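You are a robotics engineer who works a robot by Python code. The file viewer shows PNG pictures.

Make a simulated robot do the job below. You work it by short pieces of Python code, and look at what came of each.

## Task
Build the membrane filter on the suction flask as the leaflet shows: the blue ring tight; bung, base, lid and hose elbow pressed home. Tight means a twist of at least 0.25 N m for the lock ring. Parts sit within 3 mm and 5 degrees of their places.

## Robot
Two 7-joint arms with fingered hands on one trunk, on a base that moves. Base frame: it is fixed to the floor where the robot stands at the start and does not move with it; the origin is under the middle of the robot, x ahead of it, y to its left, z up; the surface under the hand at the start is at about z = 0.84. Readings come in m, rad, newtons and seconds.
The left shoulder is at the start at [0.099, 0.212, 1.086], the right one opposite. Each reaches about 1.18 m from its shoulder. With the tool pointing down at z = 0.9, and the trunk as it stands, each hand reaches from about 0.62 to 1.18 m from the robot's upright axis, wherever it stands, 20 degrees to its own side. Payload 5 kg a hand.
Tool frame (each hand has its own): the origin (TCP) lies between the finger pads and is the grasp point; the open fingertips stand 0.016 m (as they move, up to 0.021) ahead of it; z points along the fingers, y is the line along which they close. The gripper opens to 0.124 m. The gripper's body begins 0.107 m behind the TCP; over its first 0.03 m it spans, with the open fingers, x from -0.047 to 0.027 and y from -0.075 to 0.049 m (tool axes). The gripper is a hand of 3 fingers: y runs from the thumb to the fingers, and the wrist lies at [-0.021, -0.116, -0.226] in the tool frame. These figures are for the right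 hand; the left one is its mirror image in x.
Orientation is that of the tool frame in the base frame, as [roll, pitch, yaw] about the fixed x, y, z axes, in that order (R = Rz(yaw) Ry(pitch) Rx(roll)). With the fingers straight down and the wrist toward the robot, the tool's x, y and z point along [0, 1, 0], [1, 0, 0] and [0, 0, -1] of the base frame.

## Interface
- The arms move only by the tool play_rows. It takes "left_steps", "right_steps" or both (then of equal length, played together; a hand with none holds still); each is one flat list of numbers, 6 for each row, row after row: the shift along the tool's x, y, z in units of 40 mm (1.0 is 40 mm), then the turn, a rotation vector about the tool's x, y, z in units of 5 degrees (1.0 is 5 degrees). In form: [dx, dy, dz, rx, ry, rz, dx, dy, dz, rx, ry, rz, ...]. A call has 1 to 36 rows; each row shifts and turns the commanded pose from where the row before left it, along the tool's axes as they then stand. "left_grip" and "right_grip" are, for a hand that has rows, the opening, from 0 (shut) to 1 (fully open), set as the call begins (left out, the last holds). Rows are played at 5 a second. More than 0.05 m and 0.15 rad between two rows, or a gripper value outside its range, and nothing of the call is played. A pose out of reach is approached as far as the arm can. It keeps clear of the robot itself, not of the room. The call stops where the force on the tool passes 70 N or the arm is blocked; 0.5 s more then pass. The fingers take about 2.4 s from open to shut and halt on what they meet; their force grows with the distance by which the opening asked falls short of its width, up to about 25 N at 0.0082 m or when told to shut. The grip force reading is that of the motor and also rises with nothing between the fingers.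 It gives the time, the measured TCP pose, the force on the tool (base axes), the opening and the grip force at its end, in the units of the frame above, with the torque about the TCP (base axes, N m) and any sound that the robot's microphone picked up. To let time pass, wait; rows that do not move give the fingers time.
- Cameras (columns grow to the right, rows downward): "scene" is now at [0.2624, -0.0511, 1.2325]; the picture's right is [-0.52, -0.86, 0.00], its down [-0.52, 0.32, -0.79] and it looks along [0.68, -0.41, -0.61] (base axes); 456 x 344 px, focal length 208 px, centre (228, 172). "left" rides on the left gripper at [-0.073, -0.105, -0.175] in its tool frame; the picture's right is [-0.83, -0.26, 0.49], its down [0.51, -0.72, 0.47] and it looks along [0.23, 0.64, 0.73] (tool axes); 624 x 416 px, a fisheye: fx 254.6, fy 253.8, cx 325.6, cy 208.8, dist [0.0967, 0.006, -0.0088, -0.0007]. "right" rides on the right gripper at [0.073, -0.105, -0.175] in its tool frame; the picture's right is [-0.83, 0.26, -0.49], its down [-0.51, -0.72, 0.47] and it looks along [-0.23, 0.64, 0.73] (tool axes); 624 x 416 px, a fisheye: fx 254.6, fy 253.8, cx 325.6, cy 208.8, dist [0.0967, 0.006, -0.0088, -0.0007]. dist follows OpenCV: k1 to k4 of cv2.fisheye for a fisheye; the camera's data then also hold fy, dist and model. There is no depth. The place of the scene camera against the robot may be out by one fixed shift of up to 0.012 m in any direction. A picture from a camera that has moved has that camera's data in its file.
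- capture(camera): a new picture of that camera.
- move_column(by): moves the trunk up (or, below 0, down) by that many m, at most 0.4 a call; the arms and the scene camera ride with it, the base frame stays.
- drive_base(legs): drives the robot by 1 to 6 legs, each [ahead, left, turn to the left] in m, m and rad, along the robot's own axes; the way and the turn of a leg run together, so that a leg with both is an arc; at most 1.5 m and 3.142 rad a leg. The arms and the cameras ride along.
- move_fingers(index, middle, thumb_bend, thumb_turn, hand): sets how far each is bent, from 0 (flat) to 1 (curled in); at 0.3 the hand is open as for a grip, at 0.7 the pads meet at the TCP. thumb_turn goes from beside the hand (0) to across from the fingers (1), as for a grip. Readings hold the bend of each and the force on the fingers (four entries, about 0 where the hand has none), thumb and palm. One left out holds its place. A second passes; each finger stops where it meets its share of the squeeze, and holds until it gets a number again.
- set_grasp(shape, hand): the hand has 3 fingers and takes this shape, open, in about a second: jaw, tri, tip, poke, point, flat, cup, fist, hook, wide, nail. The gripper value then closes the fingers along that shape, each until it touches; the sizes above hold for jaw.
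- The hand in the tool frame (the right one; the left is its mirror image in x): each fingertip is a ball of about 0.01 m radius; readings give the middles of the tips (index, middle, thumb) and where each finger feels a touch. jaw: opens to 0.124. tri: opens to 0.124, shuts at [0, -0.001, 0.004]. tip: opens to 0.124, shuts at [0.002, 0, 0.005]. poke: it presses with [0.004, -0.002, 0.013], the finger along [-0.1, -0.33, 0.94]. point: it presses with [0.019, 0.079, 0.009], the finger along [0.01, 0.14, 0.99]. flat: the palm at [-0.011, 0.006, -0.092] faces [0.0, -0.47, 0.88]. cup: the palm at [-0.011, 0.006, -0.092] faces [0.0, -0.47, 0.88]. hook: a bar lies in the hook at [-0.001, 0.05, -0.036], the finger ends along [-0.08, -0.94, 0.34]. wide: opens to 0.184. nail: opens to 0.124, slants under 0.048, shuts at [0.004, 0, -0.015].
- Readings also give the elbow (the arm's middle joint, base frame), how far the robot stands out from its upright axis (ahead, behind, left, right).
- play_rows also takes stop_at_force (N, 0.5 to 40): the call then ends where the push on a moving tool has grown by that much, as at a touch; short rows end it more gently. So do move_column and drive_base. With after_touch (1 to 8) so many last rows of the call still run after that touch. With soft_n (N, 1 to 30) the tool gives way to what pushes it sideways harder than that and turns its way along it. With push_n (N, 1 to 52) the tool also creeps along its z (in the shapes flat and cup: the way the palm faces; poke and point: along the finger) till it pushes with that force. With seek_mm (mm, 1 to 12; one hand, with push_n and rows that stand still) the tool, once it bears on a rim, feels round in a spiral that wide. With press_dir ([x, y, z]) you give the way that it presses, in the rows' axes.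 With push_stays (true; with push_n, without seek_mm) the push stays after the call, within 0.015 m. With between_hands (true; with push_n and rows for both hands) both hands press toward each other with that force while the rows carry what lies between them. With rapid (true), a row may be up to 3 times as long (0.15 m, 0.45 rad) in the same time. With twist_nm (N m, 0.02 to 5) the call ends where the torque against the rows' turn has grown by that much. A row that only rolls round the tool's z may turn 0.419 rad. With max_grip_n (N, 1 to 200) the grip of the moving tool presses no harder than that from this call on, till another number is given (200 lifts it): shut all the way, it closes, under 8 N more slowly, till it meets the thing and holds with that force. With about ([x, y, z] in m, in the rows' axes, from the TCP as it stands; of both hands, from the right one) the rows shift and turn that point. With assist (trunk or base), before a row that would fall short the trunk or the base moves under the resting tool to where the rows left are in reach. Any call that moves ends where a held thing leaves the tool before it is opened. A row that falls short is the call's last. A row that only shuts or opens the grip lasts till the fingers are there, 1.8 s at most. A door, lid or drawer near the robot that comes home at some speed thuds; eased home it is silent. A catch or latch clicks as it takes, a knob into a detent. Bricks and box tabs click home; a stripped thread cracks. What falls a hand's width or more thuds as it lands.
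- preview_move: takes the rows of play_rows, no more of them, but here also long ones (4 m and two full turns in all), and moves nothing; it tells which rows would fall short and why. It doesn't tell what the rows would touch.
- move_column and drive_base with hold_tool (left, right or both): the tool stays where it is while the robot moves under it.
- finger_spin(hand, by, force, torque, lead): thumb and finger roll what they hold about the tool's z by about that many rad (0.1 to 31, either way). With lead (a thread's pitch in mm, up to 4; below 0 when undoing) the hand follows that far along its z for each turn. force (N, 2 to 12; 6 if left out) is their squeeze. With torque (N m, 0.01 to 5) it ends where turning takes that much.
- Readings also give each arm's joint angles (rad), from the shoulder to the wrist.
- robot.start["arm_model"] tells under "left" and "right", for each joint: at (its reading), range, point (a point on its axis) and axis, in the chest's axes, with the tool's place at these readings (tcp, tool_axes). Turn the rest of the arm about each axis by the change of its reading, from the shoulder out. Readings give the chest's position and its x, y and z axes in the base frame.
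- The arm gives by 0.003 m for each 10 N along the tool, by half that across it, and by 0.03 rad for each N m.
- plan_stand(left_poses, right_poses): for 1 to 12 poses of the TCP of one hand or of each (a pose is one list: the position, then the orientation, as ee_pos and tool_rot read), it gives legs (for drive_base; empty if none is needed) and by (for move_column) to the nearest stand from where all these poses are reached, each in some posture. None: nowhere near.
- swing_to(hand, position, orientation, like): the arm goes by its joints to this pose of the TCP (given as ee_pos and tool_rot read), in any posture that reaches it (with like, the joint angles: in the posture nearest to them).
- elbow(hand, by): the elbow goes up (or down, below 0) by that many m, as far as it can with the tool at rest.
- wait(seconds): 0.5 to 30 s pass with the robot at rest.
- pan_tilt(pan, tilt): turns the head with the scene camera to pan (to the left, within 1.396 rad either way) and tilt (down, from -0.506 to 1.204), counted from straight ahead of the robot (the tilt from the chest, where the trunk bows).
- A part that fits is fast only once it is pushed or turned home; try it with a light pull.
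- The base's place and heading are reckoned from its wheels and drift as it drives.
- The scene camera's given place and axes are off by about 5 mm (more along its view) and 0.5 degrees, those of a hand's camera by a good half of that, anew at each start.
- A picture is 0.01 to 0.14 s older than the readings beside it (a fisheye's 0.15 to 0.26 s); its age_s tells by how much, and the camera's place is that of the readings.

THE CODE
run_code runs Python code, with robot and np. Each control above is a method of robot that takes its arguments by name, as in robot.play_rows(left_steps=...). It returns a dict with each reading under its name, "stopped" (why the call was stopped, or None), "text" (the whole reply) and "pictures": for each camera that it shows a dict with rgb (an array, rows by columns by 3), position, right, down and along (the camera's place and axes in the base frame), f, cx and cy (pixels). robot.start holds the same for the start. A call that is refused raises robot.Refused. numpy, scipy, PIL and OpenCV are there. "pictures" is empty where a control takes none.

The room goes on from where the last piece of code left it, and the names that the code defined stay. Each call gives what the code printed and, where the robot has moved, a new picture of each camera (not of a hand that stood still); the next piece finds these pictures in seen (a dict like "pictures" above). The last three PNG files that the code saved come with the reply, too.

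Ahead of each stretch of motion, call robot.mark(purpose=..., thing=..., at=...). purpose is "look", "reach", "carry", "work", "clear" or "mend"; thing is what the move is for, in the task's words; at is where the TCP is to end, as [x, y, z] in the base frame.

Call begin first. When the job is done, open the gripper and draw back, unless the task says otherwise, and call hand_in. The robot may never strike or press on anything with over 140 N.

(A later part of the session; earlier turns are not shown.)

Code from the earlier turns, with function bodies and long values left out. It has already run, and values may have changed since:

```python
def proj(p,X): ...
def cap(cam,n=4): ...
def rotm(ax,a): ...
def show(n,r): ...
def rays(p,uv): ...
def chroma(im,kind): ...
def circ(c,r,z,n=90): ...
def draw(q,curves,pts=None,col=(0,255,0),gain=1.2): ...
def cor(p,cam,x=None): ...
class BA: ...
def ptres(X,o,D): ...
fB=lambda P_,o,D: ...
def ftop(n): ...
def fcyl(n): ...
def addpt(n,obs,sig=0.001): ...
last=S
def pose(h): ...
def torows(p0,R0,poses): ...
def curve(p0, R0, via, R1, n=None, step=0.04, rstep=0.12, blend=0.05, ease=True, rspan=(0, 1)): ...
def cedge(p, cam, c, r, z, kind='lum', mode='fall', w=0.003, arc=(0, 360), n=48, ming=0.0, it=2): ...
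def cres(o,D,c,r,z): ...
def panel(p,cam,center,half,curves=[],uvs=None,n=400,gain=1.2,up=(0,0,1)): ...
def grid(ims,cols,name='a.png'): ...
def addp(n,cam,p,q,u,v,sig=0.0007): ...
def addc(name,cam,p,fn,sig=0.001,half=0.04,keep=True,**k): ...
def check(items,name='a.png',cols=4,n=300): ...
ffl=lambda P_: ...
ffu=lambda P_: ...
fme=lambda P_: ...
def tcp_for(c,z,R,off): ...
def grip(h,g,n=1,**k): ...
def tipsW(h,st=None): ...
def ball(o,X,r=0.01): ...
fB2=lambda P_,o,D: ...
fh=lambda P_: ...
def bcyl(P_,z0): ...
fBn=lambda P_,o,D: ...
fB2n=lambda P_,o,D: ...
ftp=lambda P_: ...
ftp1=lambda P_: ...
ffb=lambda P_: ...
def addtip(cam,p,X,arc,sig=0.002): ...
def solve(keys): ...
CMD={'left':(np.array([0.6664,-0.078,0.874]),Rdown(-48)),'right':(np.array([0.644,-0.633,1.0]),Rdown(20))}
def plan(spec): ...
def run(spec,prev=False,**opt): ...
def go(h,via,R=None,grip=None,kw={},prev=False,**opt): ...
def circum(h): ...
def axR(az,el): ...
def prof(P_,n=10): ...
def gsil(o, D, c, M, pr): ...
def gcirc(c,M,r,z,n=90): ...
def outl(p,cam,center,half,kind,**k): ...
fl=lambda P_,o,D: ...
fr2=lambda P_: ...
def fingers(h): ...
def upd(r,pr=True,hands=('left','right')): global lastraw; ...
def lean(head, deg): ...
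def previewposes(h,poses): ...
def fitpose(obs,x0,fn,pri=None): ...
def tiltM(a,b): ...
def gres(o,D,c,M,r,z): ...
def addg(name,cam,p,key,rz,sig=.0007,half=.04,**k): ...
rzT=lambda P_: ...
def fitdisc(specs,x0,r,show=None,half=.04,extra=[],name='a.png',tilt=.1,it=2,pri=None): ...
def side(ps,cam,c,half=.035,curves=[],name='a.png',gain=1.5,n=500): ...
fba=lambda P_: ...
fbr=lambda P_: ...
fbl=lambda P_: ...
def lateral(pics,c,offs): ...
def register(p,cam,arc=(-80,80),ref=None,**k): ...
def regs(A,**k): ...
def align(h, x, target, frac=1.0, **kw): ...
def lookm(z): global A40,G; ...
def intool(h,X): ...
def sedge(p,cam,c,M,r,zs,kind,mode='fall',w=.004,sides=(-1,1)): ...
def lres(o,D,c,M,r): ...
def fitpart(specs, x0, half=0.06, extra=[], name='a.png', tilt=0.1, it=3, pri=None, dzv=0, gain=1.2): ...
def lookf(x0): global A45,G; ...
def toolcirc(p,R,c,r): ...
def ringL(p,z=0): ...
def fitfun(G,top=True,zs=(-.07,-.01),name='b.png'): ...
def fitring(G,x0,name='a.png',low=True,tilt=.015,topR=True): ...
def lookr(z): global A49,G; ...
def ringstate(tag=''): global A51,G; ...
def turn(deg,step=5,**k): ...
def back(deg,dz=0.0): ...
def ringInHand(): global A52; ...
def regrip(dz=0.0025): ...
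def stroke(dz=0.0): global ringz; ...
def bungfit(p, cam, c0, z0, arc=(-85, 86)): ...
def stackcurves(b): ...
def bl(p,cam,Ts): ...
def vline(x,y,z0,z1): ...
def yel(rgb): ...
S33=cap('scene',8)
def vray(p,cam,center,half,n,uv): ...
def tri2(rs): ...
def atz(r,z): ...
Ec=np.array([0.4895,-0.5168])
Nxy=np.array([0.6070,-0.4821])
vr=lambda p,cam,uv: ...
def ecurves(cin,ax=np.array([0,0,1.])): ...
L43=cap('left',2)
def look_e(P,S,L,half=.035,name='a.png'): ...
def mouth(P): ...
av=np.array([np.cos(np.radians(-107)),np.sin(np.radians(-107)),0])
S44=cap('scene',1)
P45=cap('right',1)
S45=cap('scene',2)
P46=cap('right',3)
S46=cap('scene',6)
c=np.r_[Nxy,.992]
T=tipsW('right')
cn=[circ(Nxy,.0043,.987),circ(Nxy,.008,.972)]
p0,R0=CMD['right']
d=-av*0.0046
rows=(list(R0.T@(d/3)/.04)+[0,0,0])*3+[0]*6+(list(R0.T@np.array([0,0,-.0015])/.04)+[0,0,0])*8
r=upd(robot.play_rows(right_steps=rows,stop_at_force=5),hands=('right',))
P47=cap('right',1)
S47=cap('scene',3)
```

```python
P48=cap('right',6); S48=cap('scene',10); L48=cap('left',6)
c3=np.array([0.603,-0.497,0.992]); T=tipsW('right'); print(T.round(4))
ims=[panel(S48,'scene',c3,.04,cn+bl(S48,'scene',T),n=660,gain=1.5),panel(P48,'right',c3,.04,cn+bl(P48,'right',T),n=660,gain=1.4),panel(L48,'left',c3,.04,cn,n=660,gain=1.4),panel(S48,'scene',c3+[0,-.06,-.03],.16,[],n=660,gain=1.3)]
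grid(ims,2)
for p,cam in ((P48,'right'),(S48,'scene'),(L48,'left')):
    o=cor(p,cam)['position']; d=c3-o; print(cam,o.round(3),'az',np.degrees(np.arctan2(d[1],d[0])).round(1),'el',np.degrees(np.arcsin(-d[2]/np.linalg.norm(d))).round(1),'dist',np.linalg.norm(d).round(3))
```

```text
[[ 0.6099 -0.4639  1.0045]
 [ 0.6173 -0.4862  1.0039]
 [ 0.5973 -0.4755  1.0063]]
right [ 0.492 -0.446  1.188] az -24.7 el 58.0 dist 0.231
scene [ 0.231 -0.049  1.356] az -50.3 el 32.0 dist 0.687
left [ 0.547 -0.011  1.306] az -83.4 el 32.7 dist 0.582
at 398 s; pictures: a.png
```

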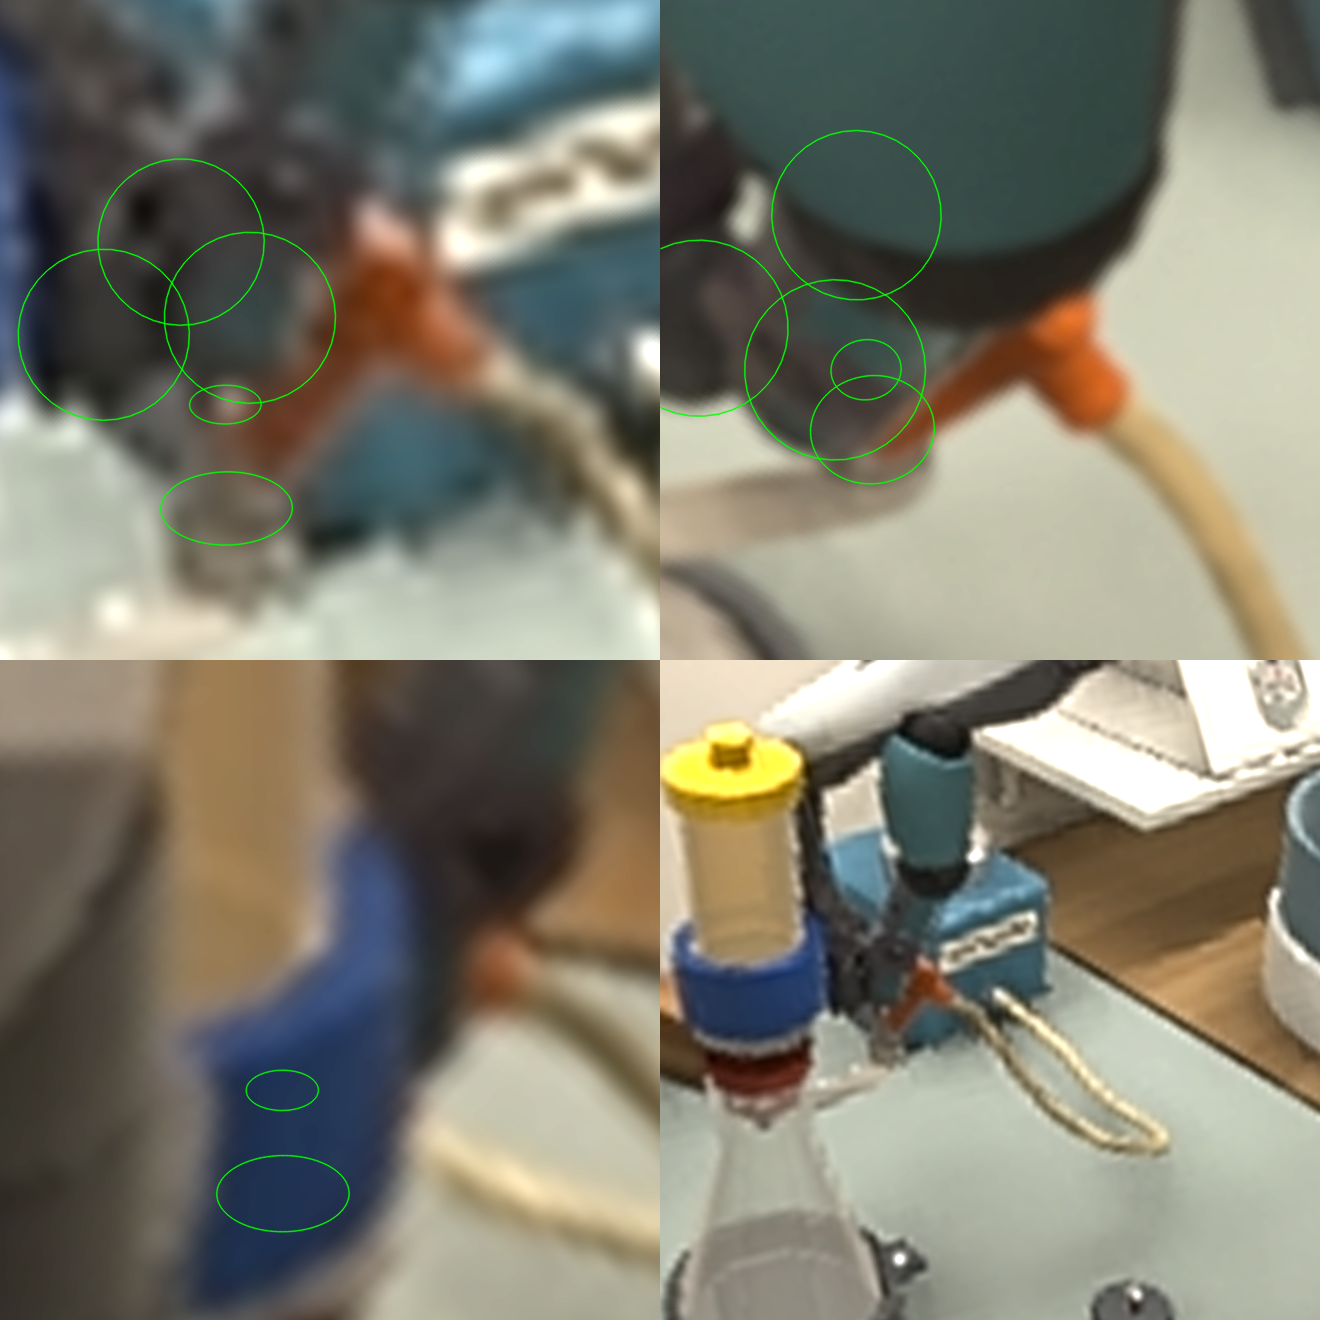

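```python
v3=lambda p,cam,uv:vray(p,cam,c3,.04,660,uv)
Se,e=tri2([v3(S48,'scene',(485,368)),v3(P48,'right',(455,412))]); print('spigot end',Se.round(4),e)
Se2,e=tri2([v3(S48,'scene',(485,368)),v3(P48,'right',(455,412)),v3(L48,'left',(560,325))]); print('spigot end (3)',Se2.round(4),e)
Sr,e=tri2([v3(S48,'scene',(420,315)),v3(P48,'right',(398,362))]); print('spigot root',Sr.round(4),e)
Mo,e=tri2([v3(S48,'scene',(275,470)),v3(P48,'right',(228,455))]); print('outer rim',Mo.round(4),e)
N3=np.r_[Nxy,.984]
for X in (Se,Se2,Sr): d=X-N3; print('az',np.degrees(np.arctan2(d[1],d[0])).round(1),'r',np.linalg.norm(d[:2]).round(4),'dz',d[2].round(4))
def emodel(m,az,th):
    # m: mouth centre; az: spigot azimuth; th: outward lean (deg)
    a=np.array([np.cos(np.radians(az)),np.sin(np.radians(az)),0]); z=np.array([0,0,1.]); t=np.radians(th)
    ax=z*np.cos(t)+a*np.sin(t); sp=a*np.cos(t)-z*np.sin(t); n=np.cross(ax,sp)
    M=np.c_[sp,n,ax]; Ms=np.c_[n,ax,sp]
    return [gcirc(m,M,.0083,0),gcirc(m,M,.0087,.033),gcirc(m,M,.0085,.016),gcirc(m+ax*.027,Ms,.0045,.0175),gcirc(m+ax*.027,Ms,.0045,.009)],ax,sp
m0=np.r_[Nxy,.985]+np.array([-.0005,-.0012,0]); cc,ax,sp=emodel(m0,-116,43)
grid([panel(S48,'scene',c3,.04,cc,n=660,gain=1.5),panel(P48,'right',c3,.04,cc,n=660,gain=1.4)],2)
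```

```text
spigot end [ 0.5877 -0.5071  0.988 ] [0.6, 0.6]
spigot end (3) [ 0.5803 -0.5018  0.9942] [2.1, 5.2, 5.5]
spigot root [ 0.5929 -0.5015  0.9961] [0.3, 0.3]
outer rim [ 0.5976 -0.4807  0.982 ] [0.2, 0.2]
az -127.7 r 0.0316 dz 0.004
az -143.5 r 0.0331 dz 0.0102
az -126.0 r 0.0239 dz 0.0121
at 398 s; pictures: a.png
```

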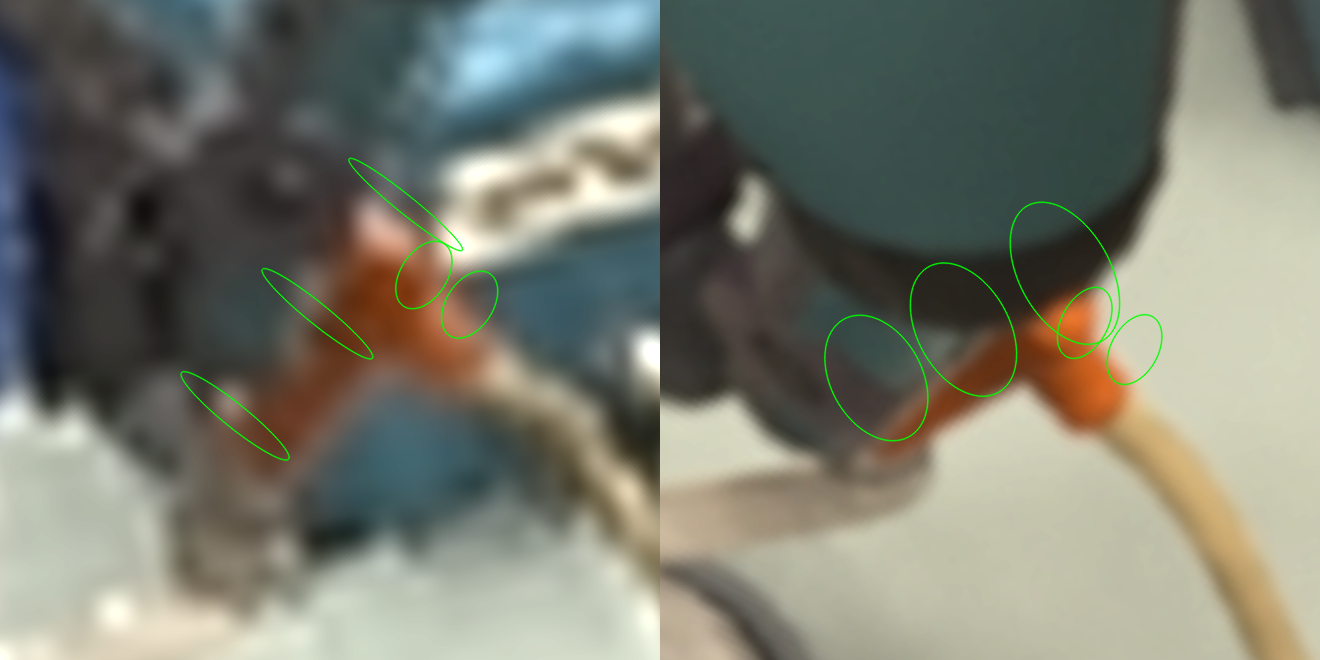

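```python
Rk=lean(-35,-58); gp=np.array([0.5968,-0.496,1.001]); pk=gp-Rk[:,2]*0.042; print(pk)
robot.mark(purpose='mend',thing='hose elbow (grip its head to stand it up on the nipple)',at=(gp+Rk[:,2]*0.015).round(4).tolist())
CMD['right']=pose('right'); p0,R0=CMD['right']
via=[p0+[0,0,.038],np.array([0.583,-0.515,1.048]),pk]
go('right',via,Rk,prev=True,kw=dict(step=.012,rspan=(.22,1),blend=.02))
```

```text
[ 0.5764 -0.5252  1.0233]
16 rows: every row is in reach
right fingertips at the last pose, as now bent (base frame): [[0.587, -0.522, 1.027], [0.577, -0.533, 1.008], [0.573, -0.521, 1.021]]
at 398 s; pictures: scene
```

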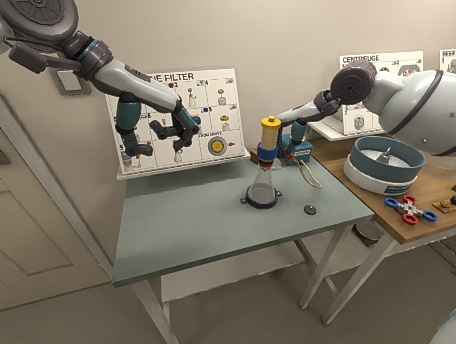

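```python
r=go('right',via,Rk,kw=dict(step=.012,rspan=(.22,1),blend=.02)); print(r.get('heard'))
r=upd(robot.set_grasp(shape='nail',hand='right'),hands=('right',)); fingers('right'); print(r.get('heard'))
P49=cap('right',5); S49=cap('scene',8); L49=cap('left',5)
m0=np.array([0.607,-0.4815,0.982]); cc,ax,sp=emodel(m0,-125,43)
grid([panel(S49,'scene',c3,.035,cc+cn,n=660,gain=1.3),panel(P49,'right',c3,.035,cc+cn,n=660,gain=1.2),panel(S49,'scene',c3,.035,[],n=660,gain=1.3),panel(P49,'right',c3,.035,[],n=660,gain=1.2)],2)
for p,cam in ((P49,'right'),(S49,'scene')):
    o=cor(p,cam)['position']; d=c3-o; print(cam,o.round(3),'az',np.degrees(np.arctan2(d[1],d[0])).round(1),'el',np.degrees(np.arcsin(-d[2]/np.linalg.norm(d))).round(1),'dist',np.linalg.norm(d).round(3))
```

```text
stopped: None t 402.1
  right [ 0.5764 -0.5258  1.0233] head -35.0 tilt 57.87 F [-0.5, -0.1, -1.1] T [0.04, 0.03, 0.02] w 0.0 g 13.9
  | right joints allow a turn about the tool's z of: [2.967, -3.665] | heard: thud
  err mm [ 0.  -0.6  0. ]
thud
stopped: None t 403.4
  right [ 0.5763 -0.5256  1.0232] head -35.0 tilt 57.75 F [0.6, -0.2, 0.0] T [-0.01, -0.05, 0.0] w 0.1124 g 0.0
  tips [[0.0016, 0.0652, 0.0054], [-0.0135, -0.0075, -0.0534], [-0.0009, -0.0677, 0.0044]] ff [0.1, 0.0, 0.0, 0.1, 0.0, 0.0] bend [0.32, 0.91, 0.34, 0.98] touch None
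None
right [ 0.43  -0.557  1.175] az 19.0 el 44.9 dist 0.259
scene [ 0.231 -0.049  1.356] az -50.3 el 32.0 dist 0.687
at 414 s; pictures: scene, right, a.png
```

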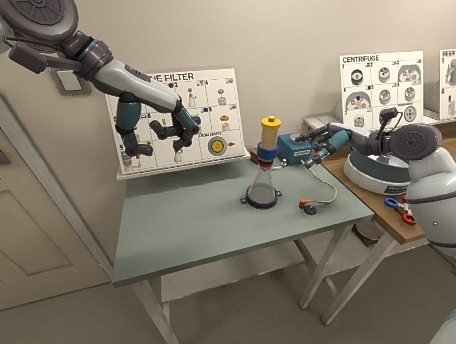

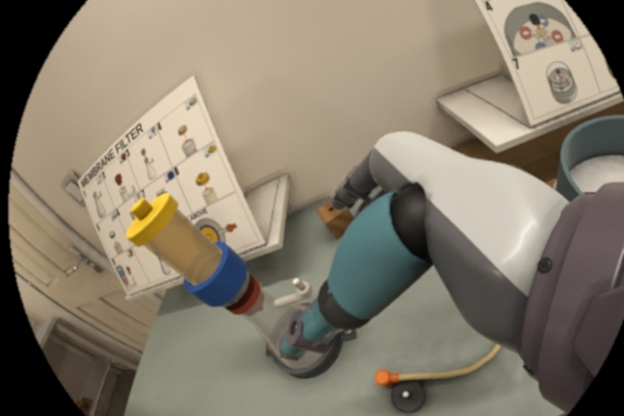

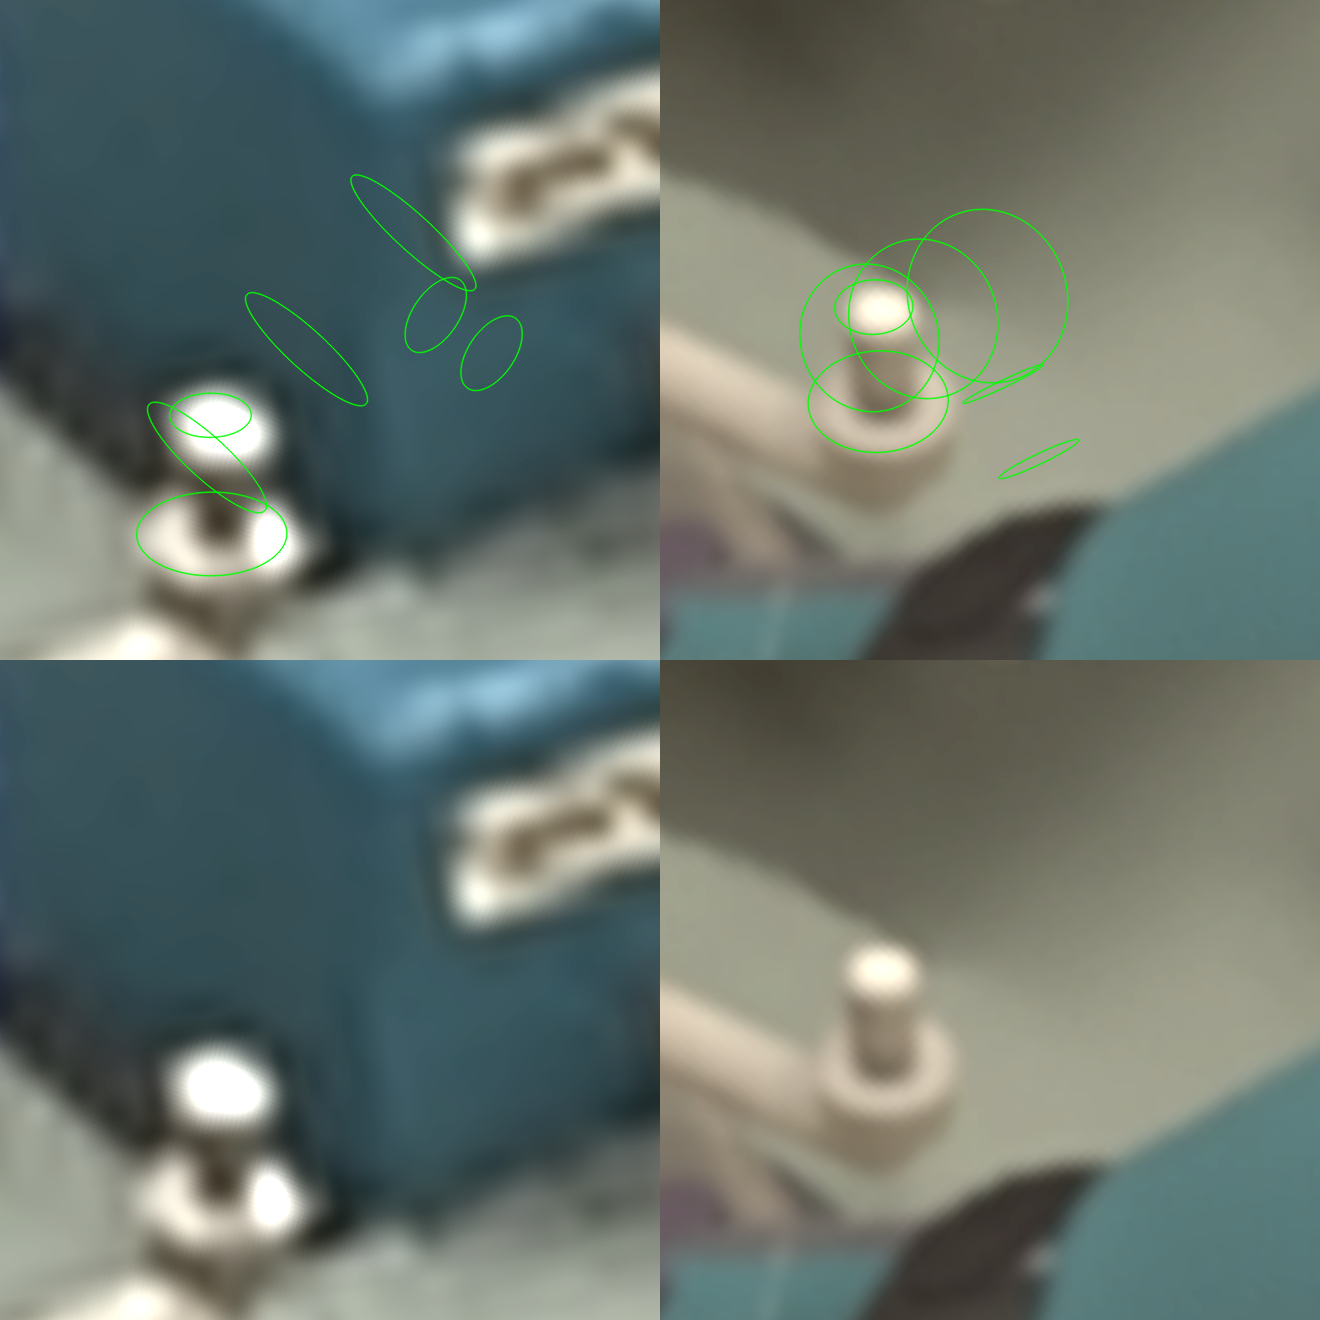

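```python
P50=cap('right',5); S50=cap('scene',6); L50=cap('left',5)
def blob(p,cam,guess):
    pc=cor(p,cam); u=proj(pc,np.array(guess)); im=p['rgb'].astype(float); m=(im[...,0]-im[...,2]>70)&(im[...,0]>1.5*im[...,1])
    yy,xx=np.nonzero(m); k=np.hypot(xx-u[0],yy-u[1])<30; uv=np.array([[xx[k].mean(),yy[k].mean()]]); return pc['position'],rays(pc,uv)[0]
g=[0.51,-0.495,0.86]; c2,e=tri2([blob(P50,'right',g),blob(S50,'scene',g),blob(L50,'left',g)]); print(c2,e)
H=.035
grid([panel(P50,'right',c2,H,[],n=660,gain=1.3),panel(S50,'scene',c2,H,[],n=660,gain=1.1),panel(L50,'left',c2,H,[],n=660,gain=1.2),panel(S50,'scene',c2+[.08,-.06,.03],.2,[],n=660,gain=1.2)],2)
for p,cam in ((P50,'right'),(S50,'scene'),(L50,'left')):
    o=cor(p,cam)['position']; d=c2-o; print(cam,'az',np.degrees(np.arctan2(d[1],d[0])).round(1),'el',np.degrees(np.arcsin(-d[2]/np.linalg.norm(d))).round(1),'dist',np.linalg.norm(d).round(3))
```

```text
[ 0.5132 -0.5063  0.8678] [2.7, 2.0, 3.7]
right az 31.2 el 72.3 dist 0.322
scene az -58.3 el 42.3 dist 0.726
left az -93.9 el 41.4 dist 0.662
at 424 s; pictures: a.png
```

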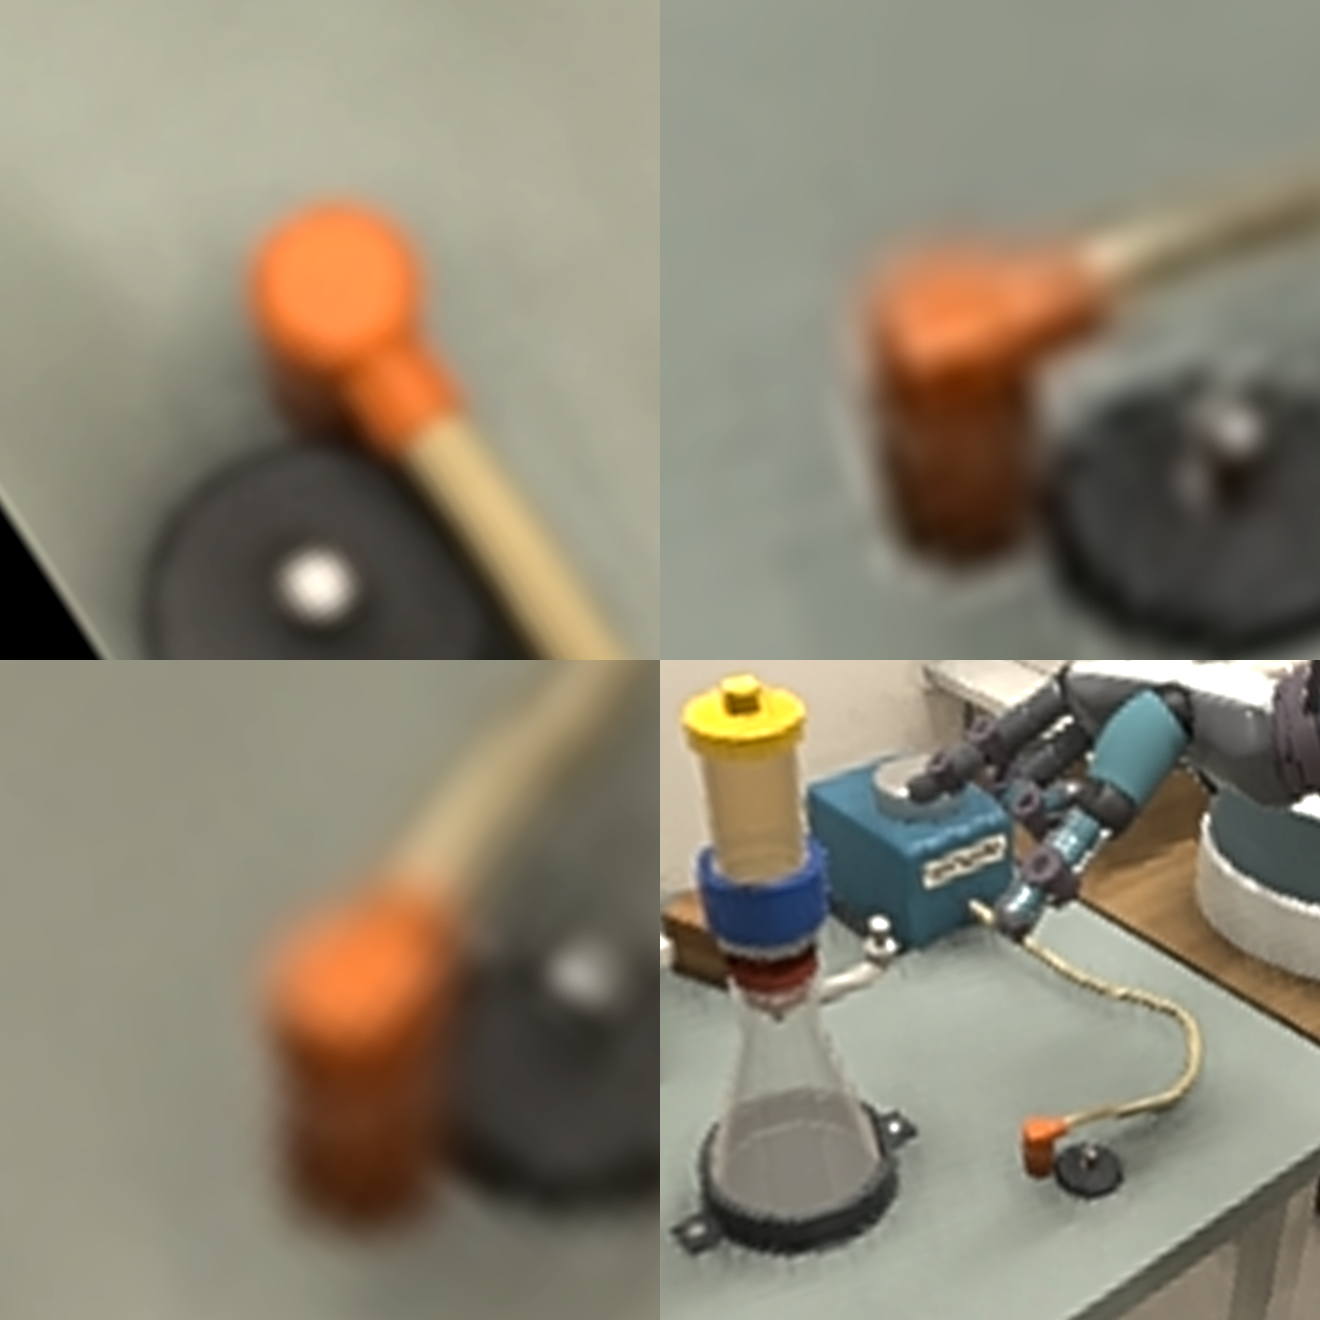

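```python
vr=lambda p,cam,uv:vray(p,cam,c2,H,660,uv)
Et,e=tri2([vr(P50,'right',(335,282)),vr(S50,'scene',(285,300))]); print('top',Et.round(4),e)
Pt,e=tri2([vr(P50,'right',(318,585)),vr(S50,'scene',(568,428))]); print('peg top',Pt.round(4),e)
A_=atz(vr(P50,'right',(335,282)),.8745); B_=atz(vr(P50,'right',(430,438)),.869); Pp=atz(vr(P50,'right',(318,585)),.857)
sp=np.degrees(np.arctan2(*(B_-A_)[1::-1])); print('top',A_.round(4),'peg',Pp.round(4),'spigot',sp.round(1))
Ec3=A_[:2]+(Ec-Pp[:2]); print(Ec3)
hd=sp+122; Rj=lean(hd,-1); print('heading',hd)
tj=np.r_[Ec3,0.8645]-Rj@np.array([-0.002,0.002,0.004]); print(tj)
CMD['right']=pose('right'); p0,R0=CMD['right']
viaj=[tj+[0.005,-0.012,.10],tj+[0,0,.035]]
go('right',viaj,Rj,prev=True,kw=dict(step=.025,rspan=(0,.85)))
```

```text
top [ 0.5173 -0.5046  0.8712] [0.3, 0.3]
peg top [ 0.4909 -0.5182  0.8551] [0.4, 0.4]
top [ 0.5161 -0.5052  0.8745] peg [ 0.491  -0.5183  0.857 ] spigot -115.9
[ 0.5146 -0.5037]
heading 6.052128377859773
[ 0.5125 -0.502   0.8685]
14 rows: every row is in reach
right fingertips at the last pose, as now bent (base frame): [[0.583, -0.495, 0.901], [0.509, -0.517, 0.96], [0.441, -0.509, 0.902]]
at 427 s; pictures: scene
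```

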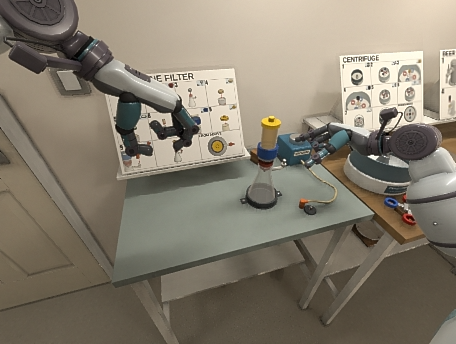

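```python
tj=np.r_[Ec3+[.0007,-.0006],0.8657]-Rj@np.array([-0.002,0.002,0.004])
robot.mark(purpose='mend',thing='hose elbow (pick it up again)',at=tj.round(4).tolist())
r=upd(robot.set_grasp(shape='jaw',hand='right'),hands=('right',))
viaj=[tj+[0.005,-0.012,.10],tj+[0,0,.026]]
r=go('right',viaj,Rj,grip=0.034/0.124,kw=dict(step=.025,rspan=(0,.85))); fingers('right'); print(r.get('heard'))
P51=cap('right',4); S51=cap('scene',5); T=tipsW('right'); print(T.round(4))
E3=Ec3+[.0007,-.0006]
ce=[circ(E3,.0087,.8734),circ(E3,.0083,.8404),circ(Ec,.003,.857),circ(Ec,.0195,.845)]
grid([panel(P51,'right',np.r_[E3,.87],.04,ce+bl(P51,'right',T),n=640,gain=1.3),panel(S51,'scene',np.r_[E3,.87],.04,ce+bl(S51,'scene',T),n=640,gain=1.1)],2)
```

```text
stopped: None t 428.4
  right [ 0.5765 -0.5256  1.0231] head -34.9 tilt 57.81 F [-0.6, -0.4, 0.0] T [0.05, 0.03, 0.02] w 0.1156 g 0.0
stopped: None t 432.0
  right [ 0.5142 -0.503   0.8953] head 6.3 tilt 1.21 F [0.5, -0.2, -0.8] T [0.0, 0.07, 0.02] w 0.0345 g 0.1
  | right joints allow a turn about the tool's z of: [1.571, -3.491]
  err mm [ 1.  -0.4 -0.4]
  tips [[0.0078, 0.0252, 0.005], [-0.0159, 0.0271, 0.0048], [0.0006, -0.0278, 0.0026]] ff [0.0, 0.1, 0.0, 0.0, 0.1, 0.1] bend [0.59, 0.59, 0.59, 1.0] touch None
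None
[[ 0.5384 -0.4924  0.8904]
 [ 0.5429 -0.5157  0.8901]
 [ 0.4865 -0.5054  0.8928]]
at 432 s; pictures: scene, right, a.png
```

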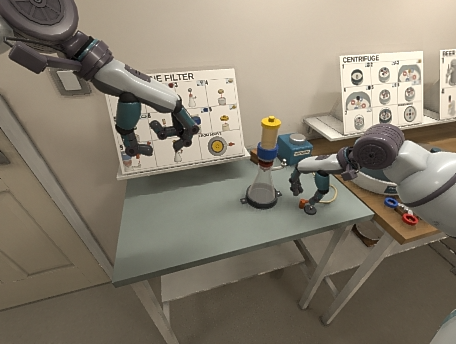

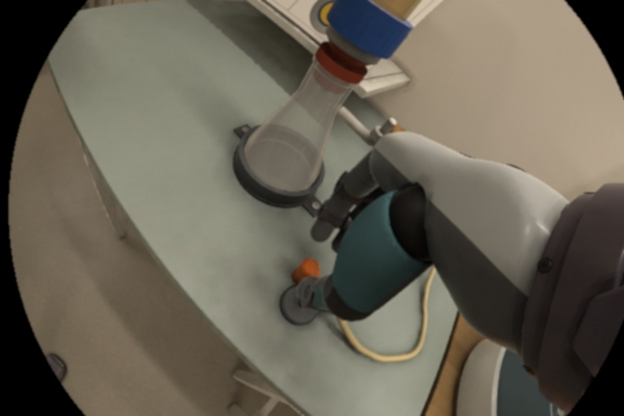

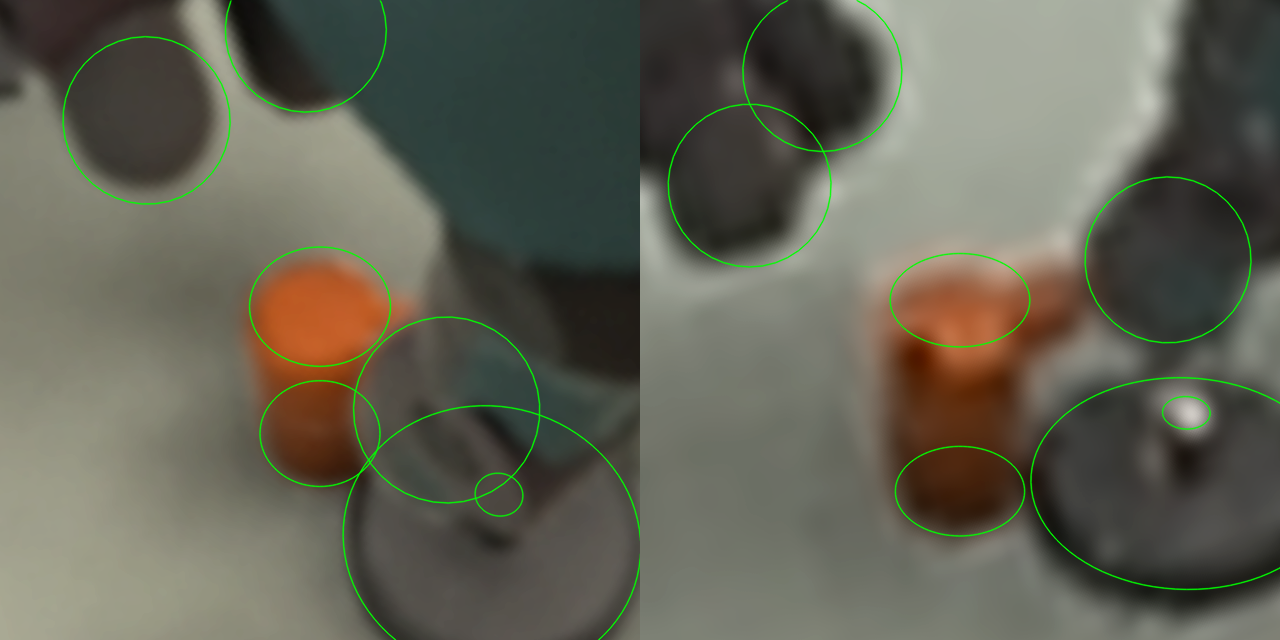

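```python
pm,Rm=pose('right'); tj=np.r_[E3,0.8652]-Rm@np.array([-0.0008,0.003,0.004]); d=tj-pm; print(d)
p0,R0=CMD['right']
r=go('right',[p0+[d[0],d[1],-.008],p0+d],kw=dict(step=.008,blend=.004),stop_at_force=4); fingers('right')
print('elbow in tool',intool('right',np.r_[E3,0.8652]).round(4))
P52=cap('right',4); S52=cap('scene',5); T=tipsW('right')
grid([panel(P52,'right',np.r_[E3,.865],.04,ce+bl(P52,'right',T),n=640,gain=1.3),panel(S52,'scene',np.r_[E3,.865],.04,ce+bl(S52,'scene',T),n=640,gain=1.1)],2)
```

```text
[-0.0019 -0.0009 -0.0261]
stopped: None t 433.7
  right [ 0.5113 -0.5043  0.8699] head 6.3 tilt 1.20 F [-0.1, -0.2, -0.1] T [0.02, -0.04, 0.06] w 0.0345 g 0.1
  | right joints allow a turn about the tool's z of: [1.571, -3.491]
  err mm [ 0.1 -0.8  0.2]
  tips [[0.0078, 0.0252, 0.005], [-0.0159, 0.0271, 0.0048], [0.0006, -0.0278, 0.0026]] ff [0.1, 0.0, 0.1, 0.0, 0.0, 0.0] bend [0.59, 0.59, 0.59, 1.0] touch None
elbow in tool [-0.0005  0.004   0.0047]
at 434 s; pictures: scene, right, a.png
```

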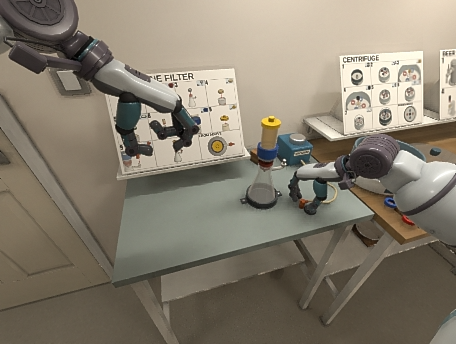

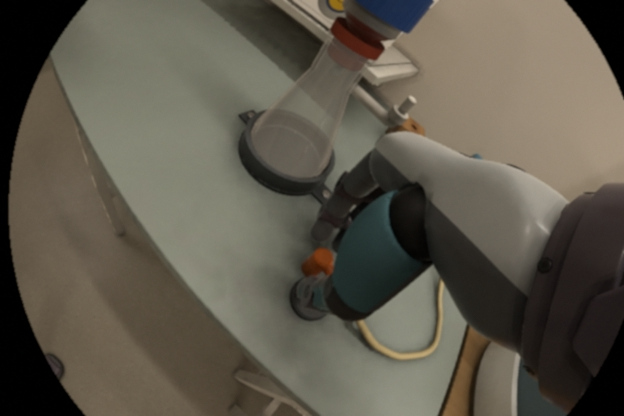

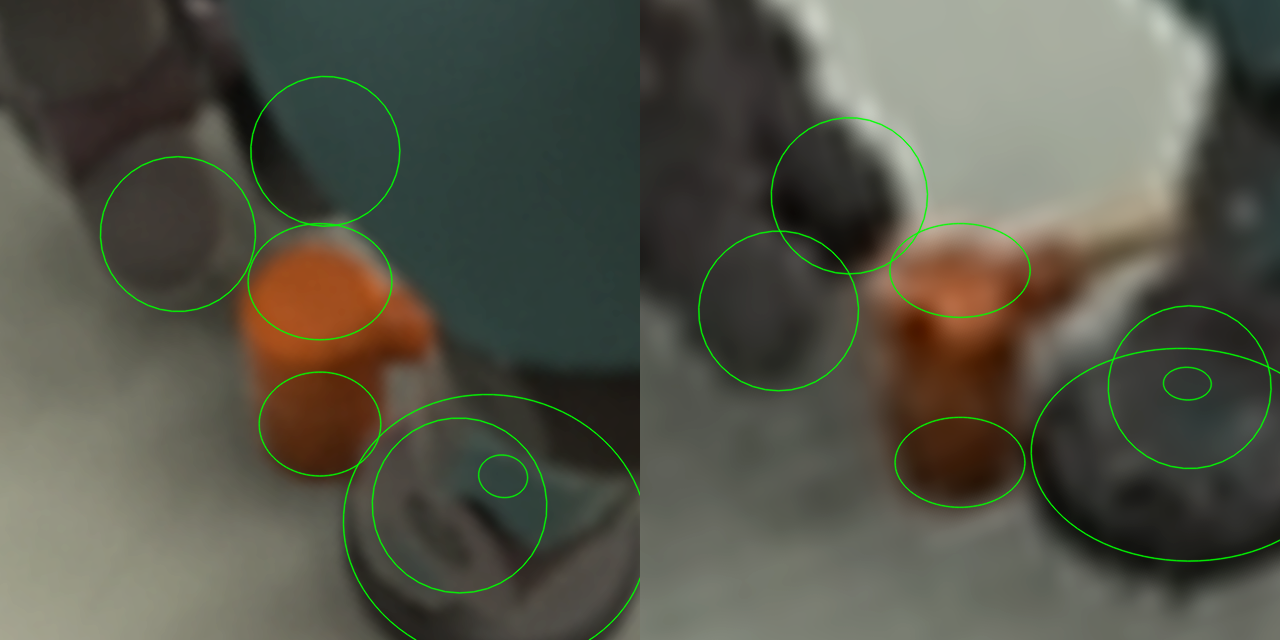

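```python
p0,R0=CMD['right']; d=np.array([0,0,0.001])
r=upd(robot.play_rows(right_steps=list(d/.04)+[0,0,0]+[0]*30,right_grip=0.002/0.124,max_grip_n=11),hands=('right',)); CMD['right']=(p0+R0@d,R0); fingers('right'); print(r.get('heard'))
def gcentre():
    t=lastraw.get('right_touch')
    if t is None or any(x is None for x in t): return None
    A=np.array(t)[:,:2]; M=2*(A[1:]-A[0]); b=(A[1:]**2).sum(1)-(A[0]**2).sum(); c=np.linalg.solve(M,b)
    B_=np.array(last['right_fingertips'])[:,:2]-c
    print('  centre',c.round(4),'r',np.linalg.norm(A[0]-c).round(4),'finger angles',(np.degrees(np.arctan2(B_[:,1],B_[:,0]))%360).round(0)); return c
gcentre()
r=upd(robot.wait(seconds=2),hands=('right',)); fingers('right'); gcentre()
P53=cap('right',2); S53=cap('scene',3); T=tipsW('right')
grid([panel(P53,'right',np.r_[E3,.865],.04,ce,n=640,gain=1.4),panel(S53,'scene',np.r_[E3,.865],.04,ce,n=640,gain=1.2)],2)
```

```text
stopped: None t 435.3
  right [ 0.5117 -0.5036  0.868 ] head 6.3 tilt 1.20 F [-0.4, 0.7, 0.5] T [0.02, -0.02, 0.0] w 0.0106 g 8.0
  | right joints allow a turn about the tool's z of: [1.571, -3.491]
  tips [[0.0088, 0.0152, 0.0047], [-0.0159, 0.0106, 0.0042], [0.0001, -0.0157, 0.003]] ff [5.1, 2.6, 0.0, 0.0, 7.1, 0.0] bend [0.67, 0.7, 0.66, 1.0] touch [[0.0046, 0.009, 0.0031], [-0.0092, 0.0058, 0.005], [-0.0016, -0.0076, 0.002]]
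None
  centre [-0.001   0.0016] r 0.0092 finger angles [ 54. 149. 274.]
stopped: None t 437.3
  right [ 0.512  -0.5036  0.8681] head 6.3 tilt 1.20 F [0.8, 0.1, 0.1] T [0.03, -0.05, -0.01] w 0.008 g 8.1
  tips [[0.0088, 0.0141, 0.0051], [-0.0149, 0.0108, 0.0045], [0.0012, -0.0151, 0.0023]] ff [6.2, 4.7, 0.0, 0.1, 6.2, 0.1] bend [0.67, 0.7, 0.66, 1.0] touch [[0.0038, 0.0082, 0.0049], [-0.0088, 0.0057, 0.0056], [-0.001, -0.0073, 0.0032]]
  centre [-0.0014  0.0013] r 0.0086 finger angles [ 51. 145. 279.]
at 437 s; pictures: scene, right, a.png
```

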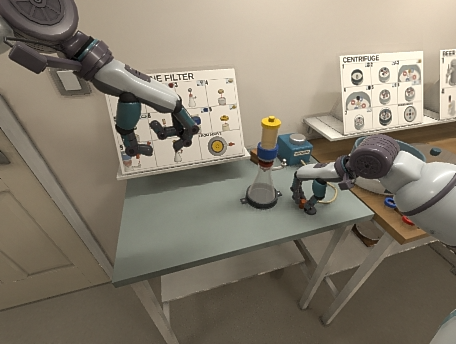

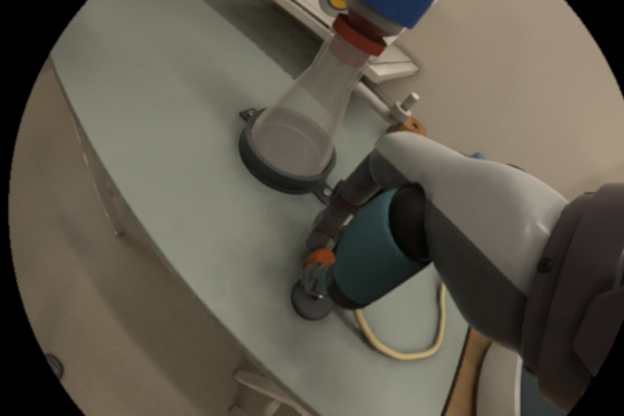

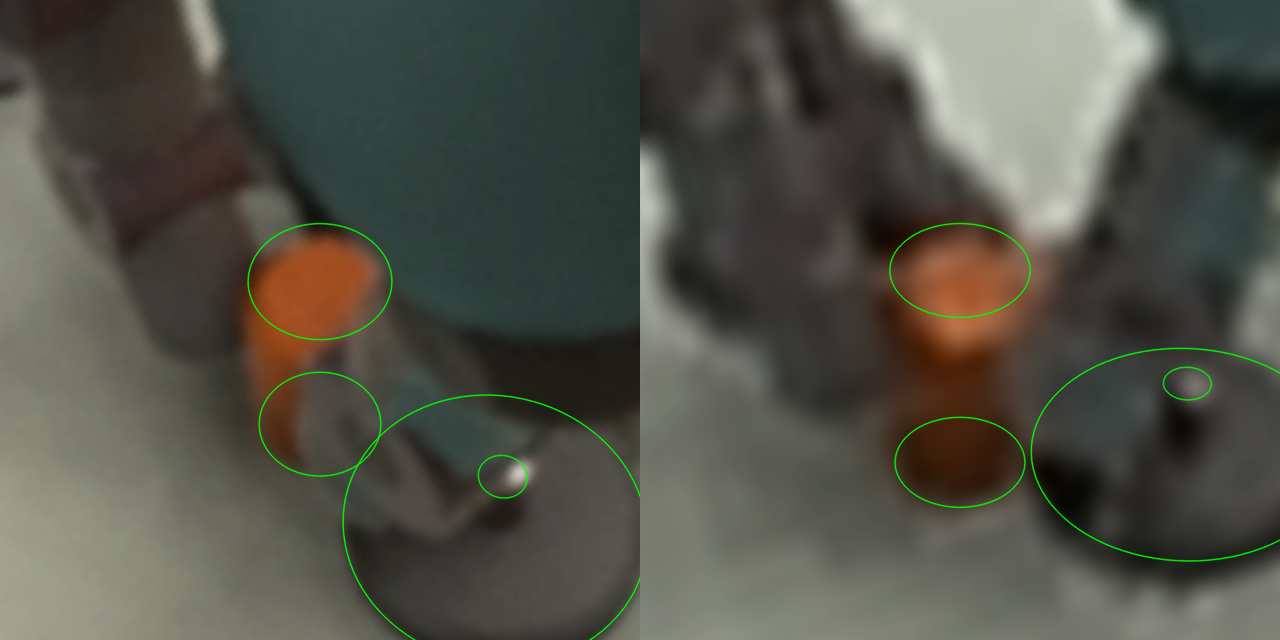

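```python
pg,Rg=pose('right'); rv=np.array([np.cos(np.radians(-115)),np.sin(np.radians(-115))])
Ein=Rg.T@(np.r_[E3-0.0009*rv,0.8404]-pg); print('mouth in tool',Ein.round(4))
Nxy=np.array([0.6065,-0.483])
p0,R0=CMD['right']; Rn=rotm([0,0,1],np.radians(12.5))@R0; Rn_m=rotm([0,0,1],np.radians(12.5))@Rg
th=np.r_[Nxy,0.9915]-Rn_m@Ein+np.array([-0.001,0.0008,0]); print(th)
robot.mark(purpose='carry',thing='hose elbow',at=(th-[0,0,.02]).round(4).tolist())
via=[p0+[0.003,0,.05],np.array([0.555,-0.502,1.03]),th+np.array([-0.003,-0.006,.010]),th]
r=go('right',via,Rn,kw=dict(step=.02,rspan=(.15,.85))); fingers('right'); gcentre(); print(r.get('heard'))
P54=cap('right',1); S54=cap('scene',1)
def look_e(P,S,half=.03,name='a.png'):
    p1,R1=pose('right'); eb=p1+R1@Ein; print('elbow mouth',eb.round(4))
    cc=[circ(eb[:2],.0087,eb[2]+.031),circ(eb[:2],.0085,eb[2]),circ(Nxy,.004,.9865),circ(Nxy,.008,.9715)]
    c=np.r_[Nxy,.994]
    grid([panel(P,'right',c,half,cc,n=600,gain=1.4),panel(S,'scene',c,half,cc,n=600,gain=1.5),panel(P,'right',c,half,[],n=600,gain=1.4),panel(S,'scene',c,half,[],n=600,gain=1.5)],2,name)
look_e(P54,S54)
```

```text
mouth in tool [-0.0009  0.0037  0.0277]
[ 0.6019 -0.4831  1.0192]
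stopped: None t 440.3
  right [ 0.6031 -0.4835  1.0205] head 18.5 tilt 1.21 F [-0.7, 0.2, -0.4] T [0.05, 0.03, 0.0] w 0.0078 g 10.8
  | right joints allow a turn about the tool's z of: [3.142, -3.142]
  err mm [ 1.2 -0.4  1.3]
  tips [[0.0077, 0.0133, 0.0045], [-0.0163, 0.0079, 0.0031], [0.0019, -0.0148, 0.0039]] ff [7.0, 3.9, 0.1, 0.0, 9.1, 0.0] bend [0.68, 0.7, 0.66, 1.0] touch [[0.0048, 0.0075, 0.0068], [-0.0104, 0.0062, 0.003], [0.0014, -0.0082, 0.0035]]
  centre [-0.0023  0.0008] r 0.0097 finger angles [ 51. 153. 285.]
None
elbow mouth [ 0.6068 -0.4826  0.9928]
at 440 s; pictures: scene, right, a.png
```

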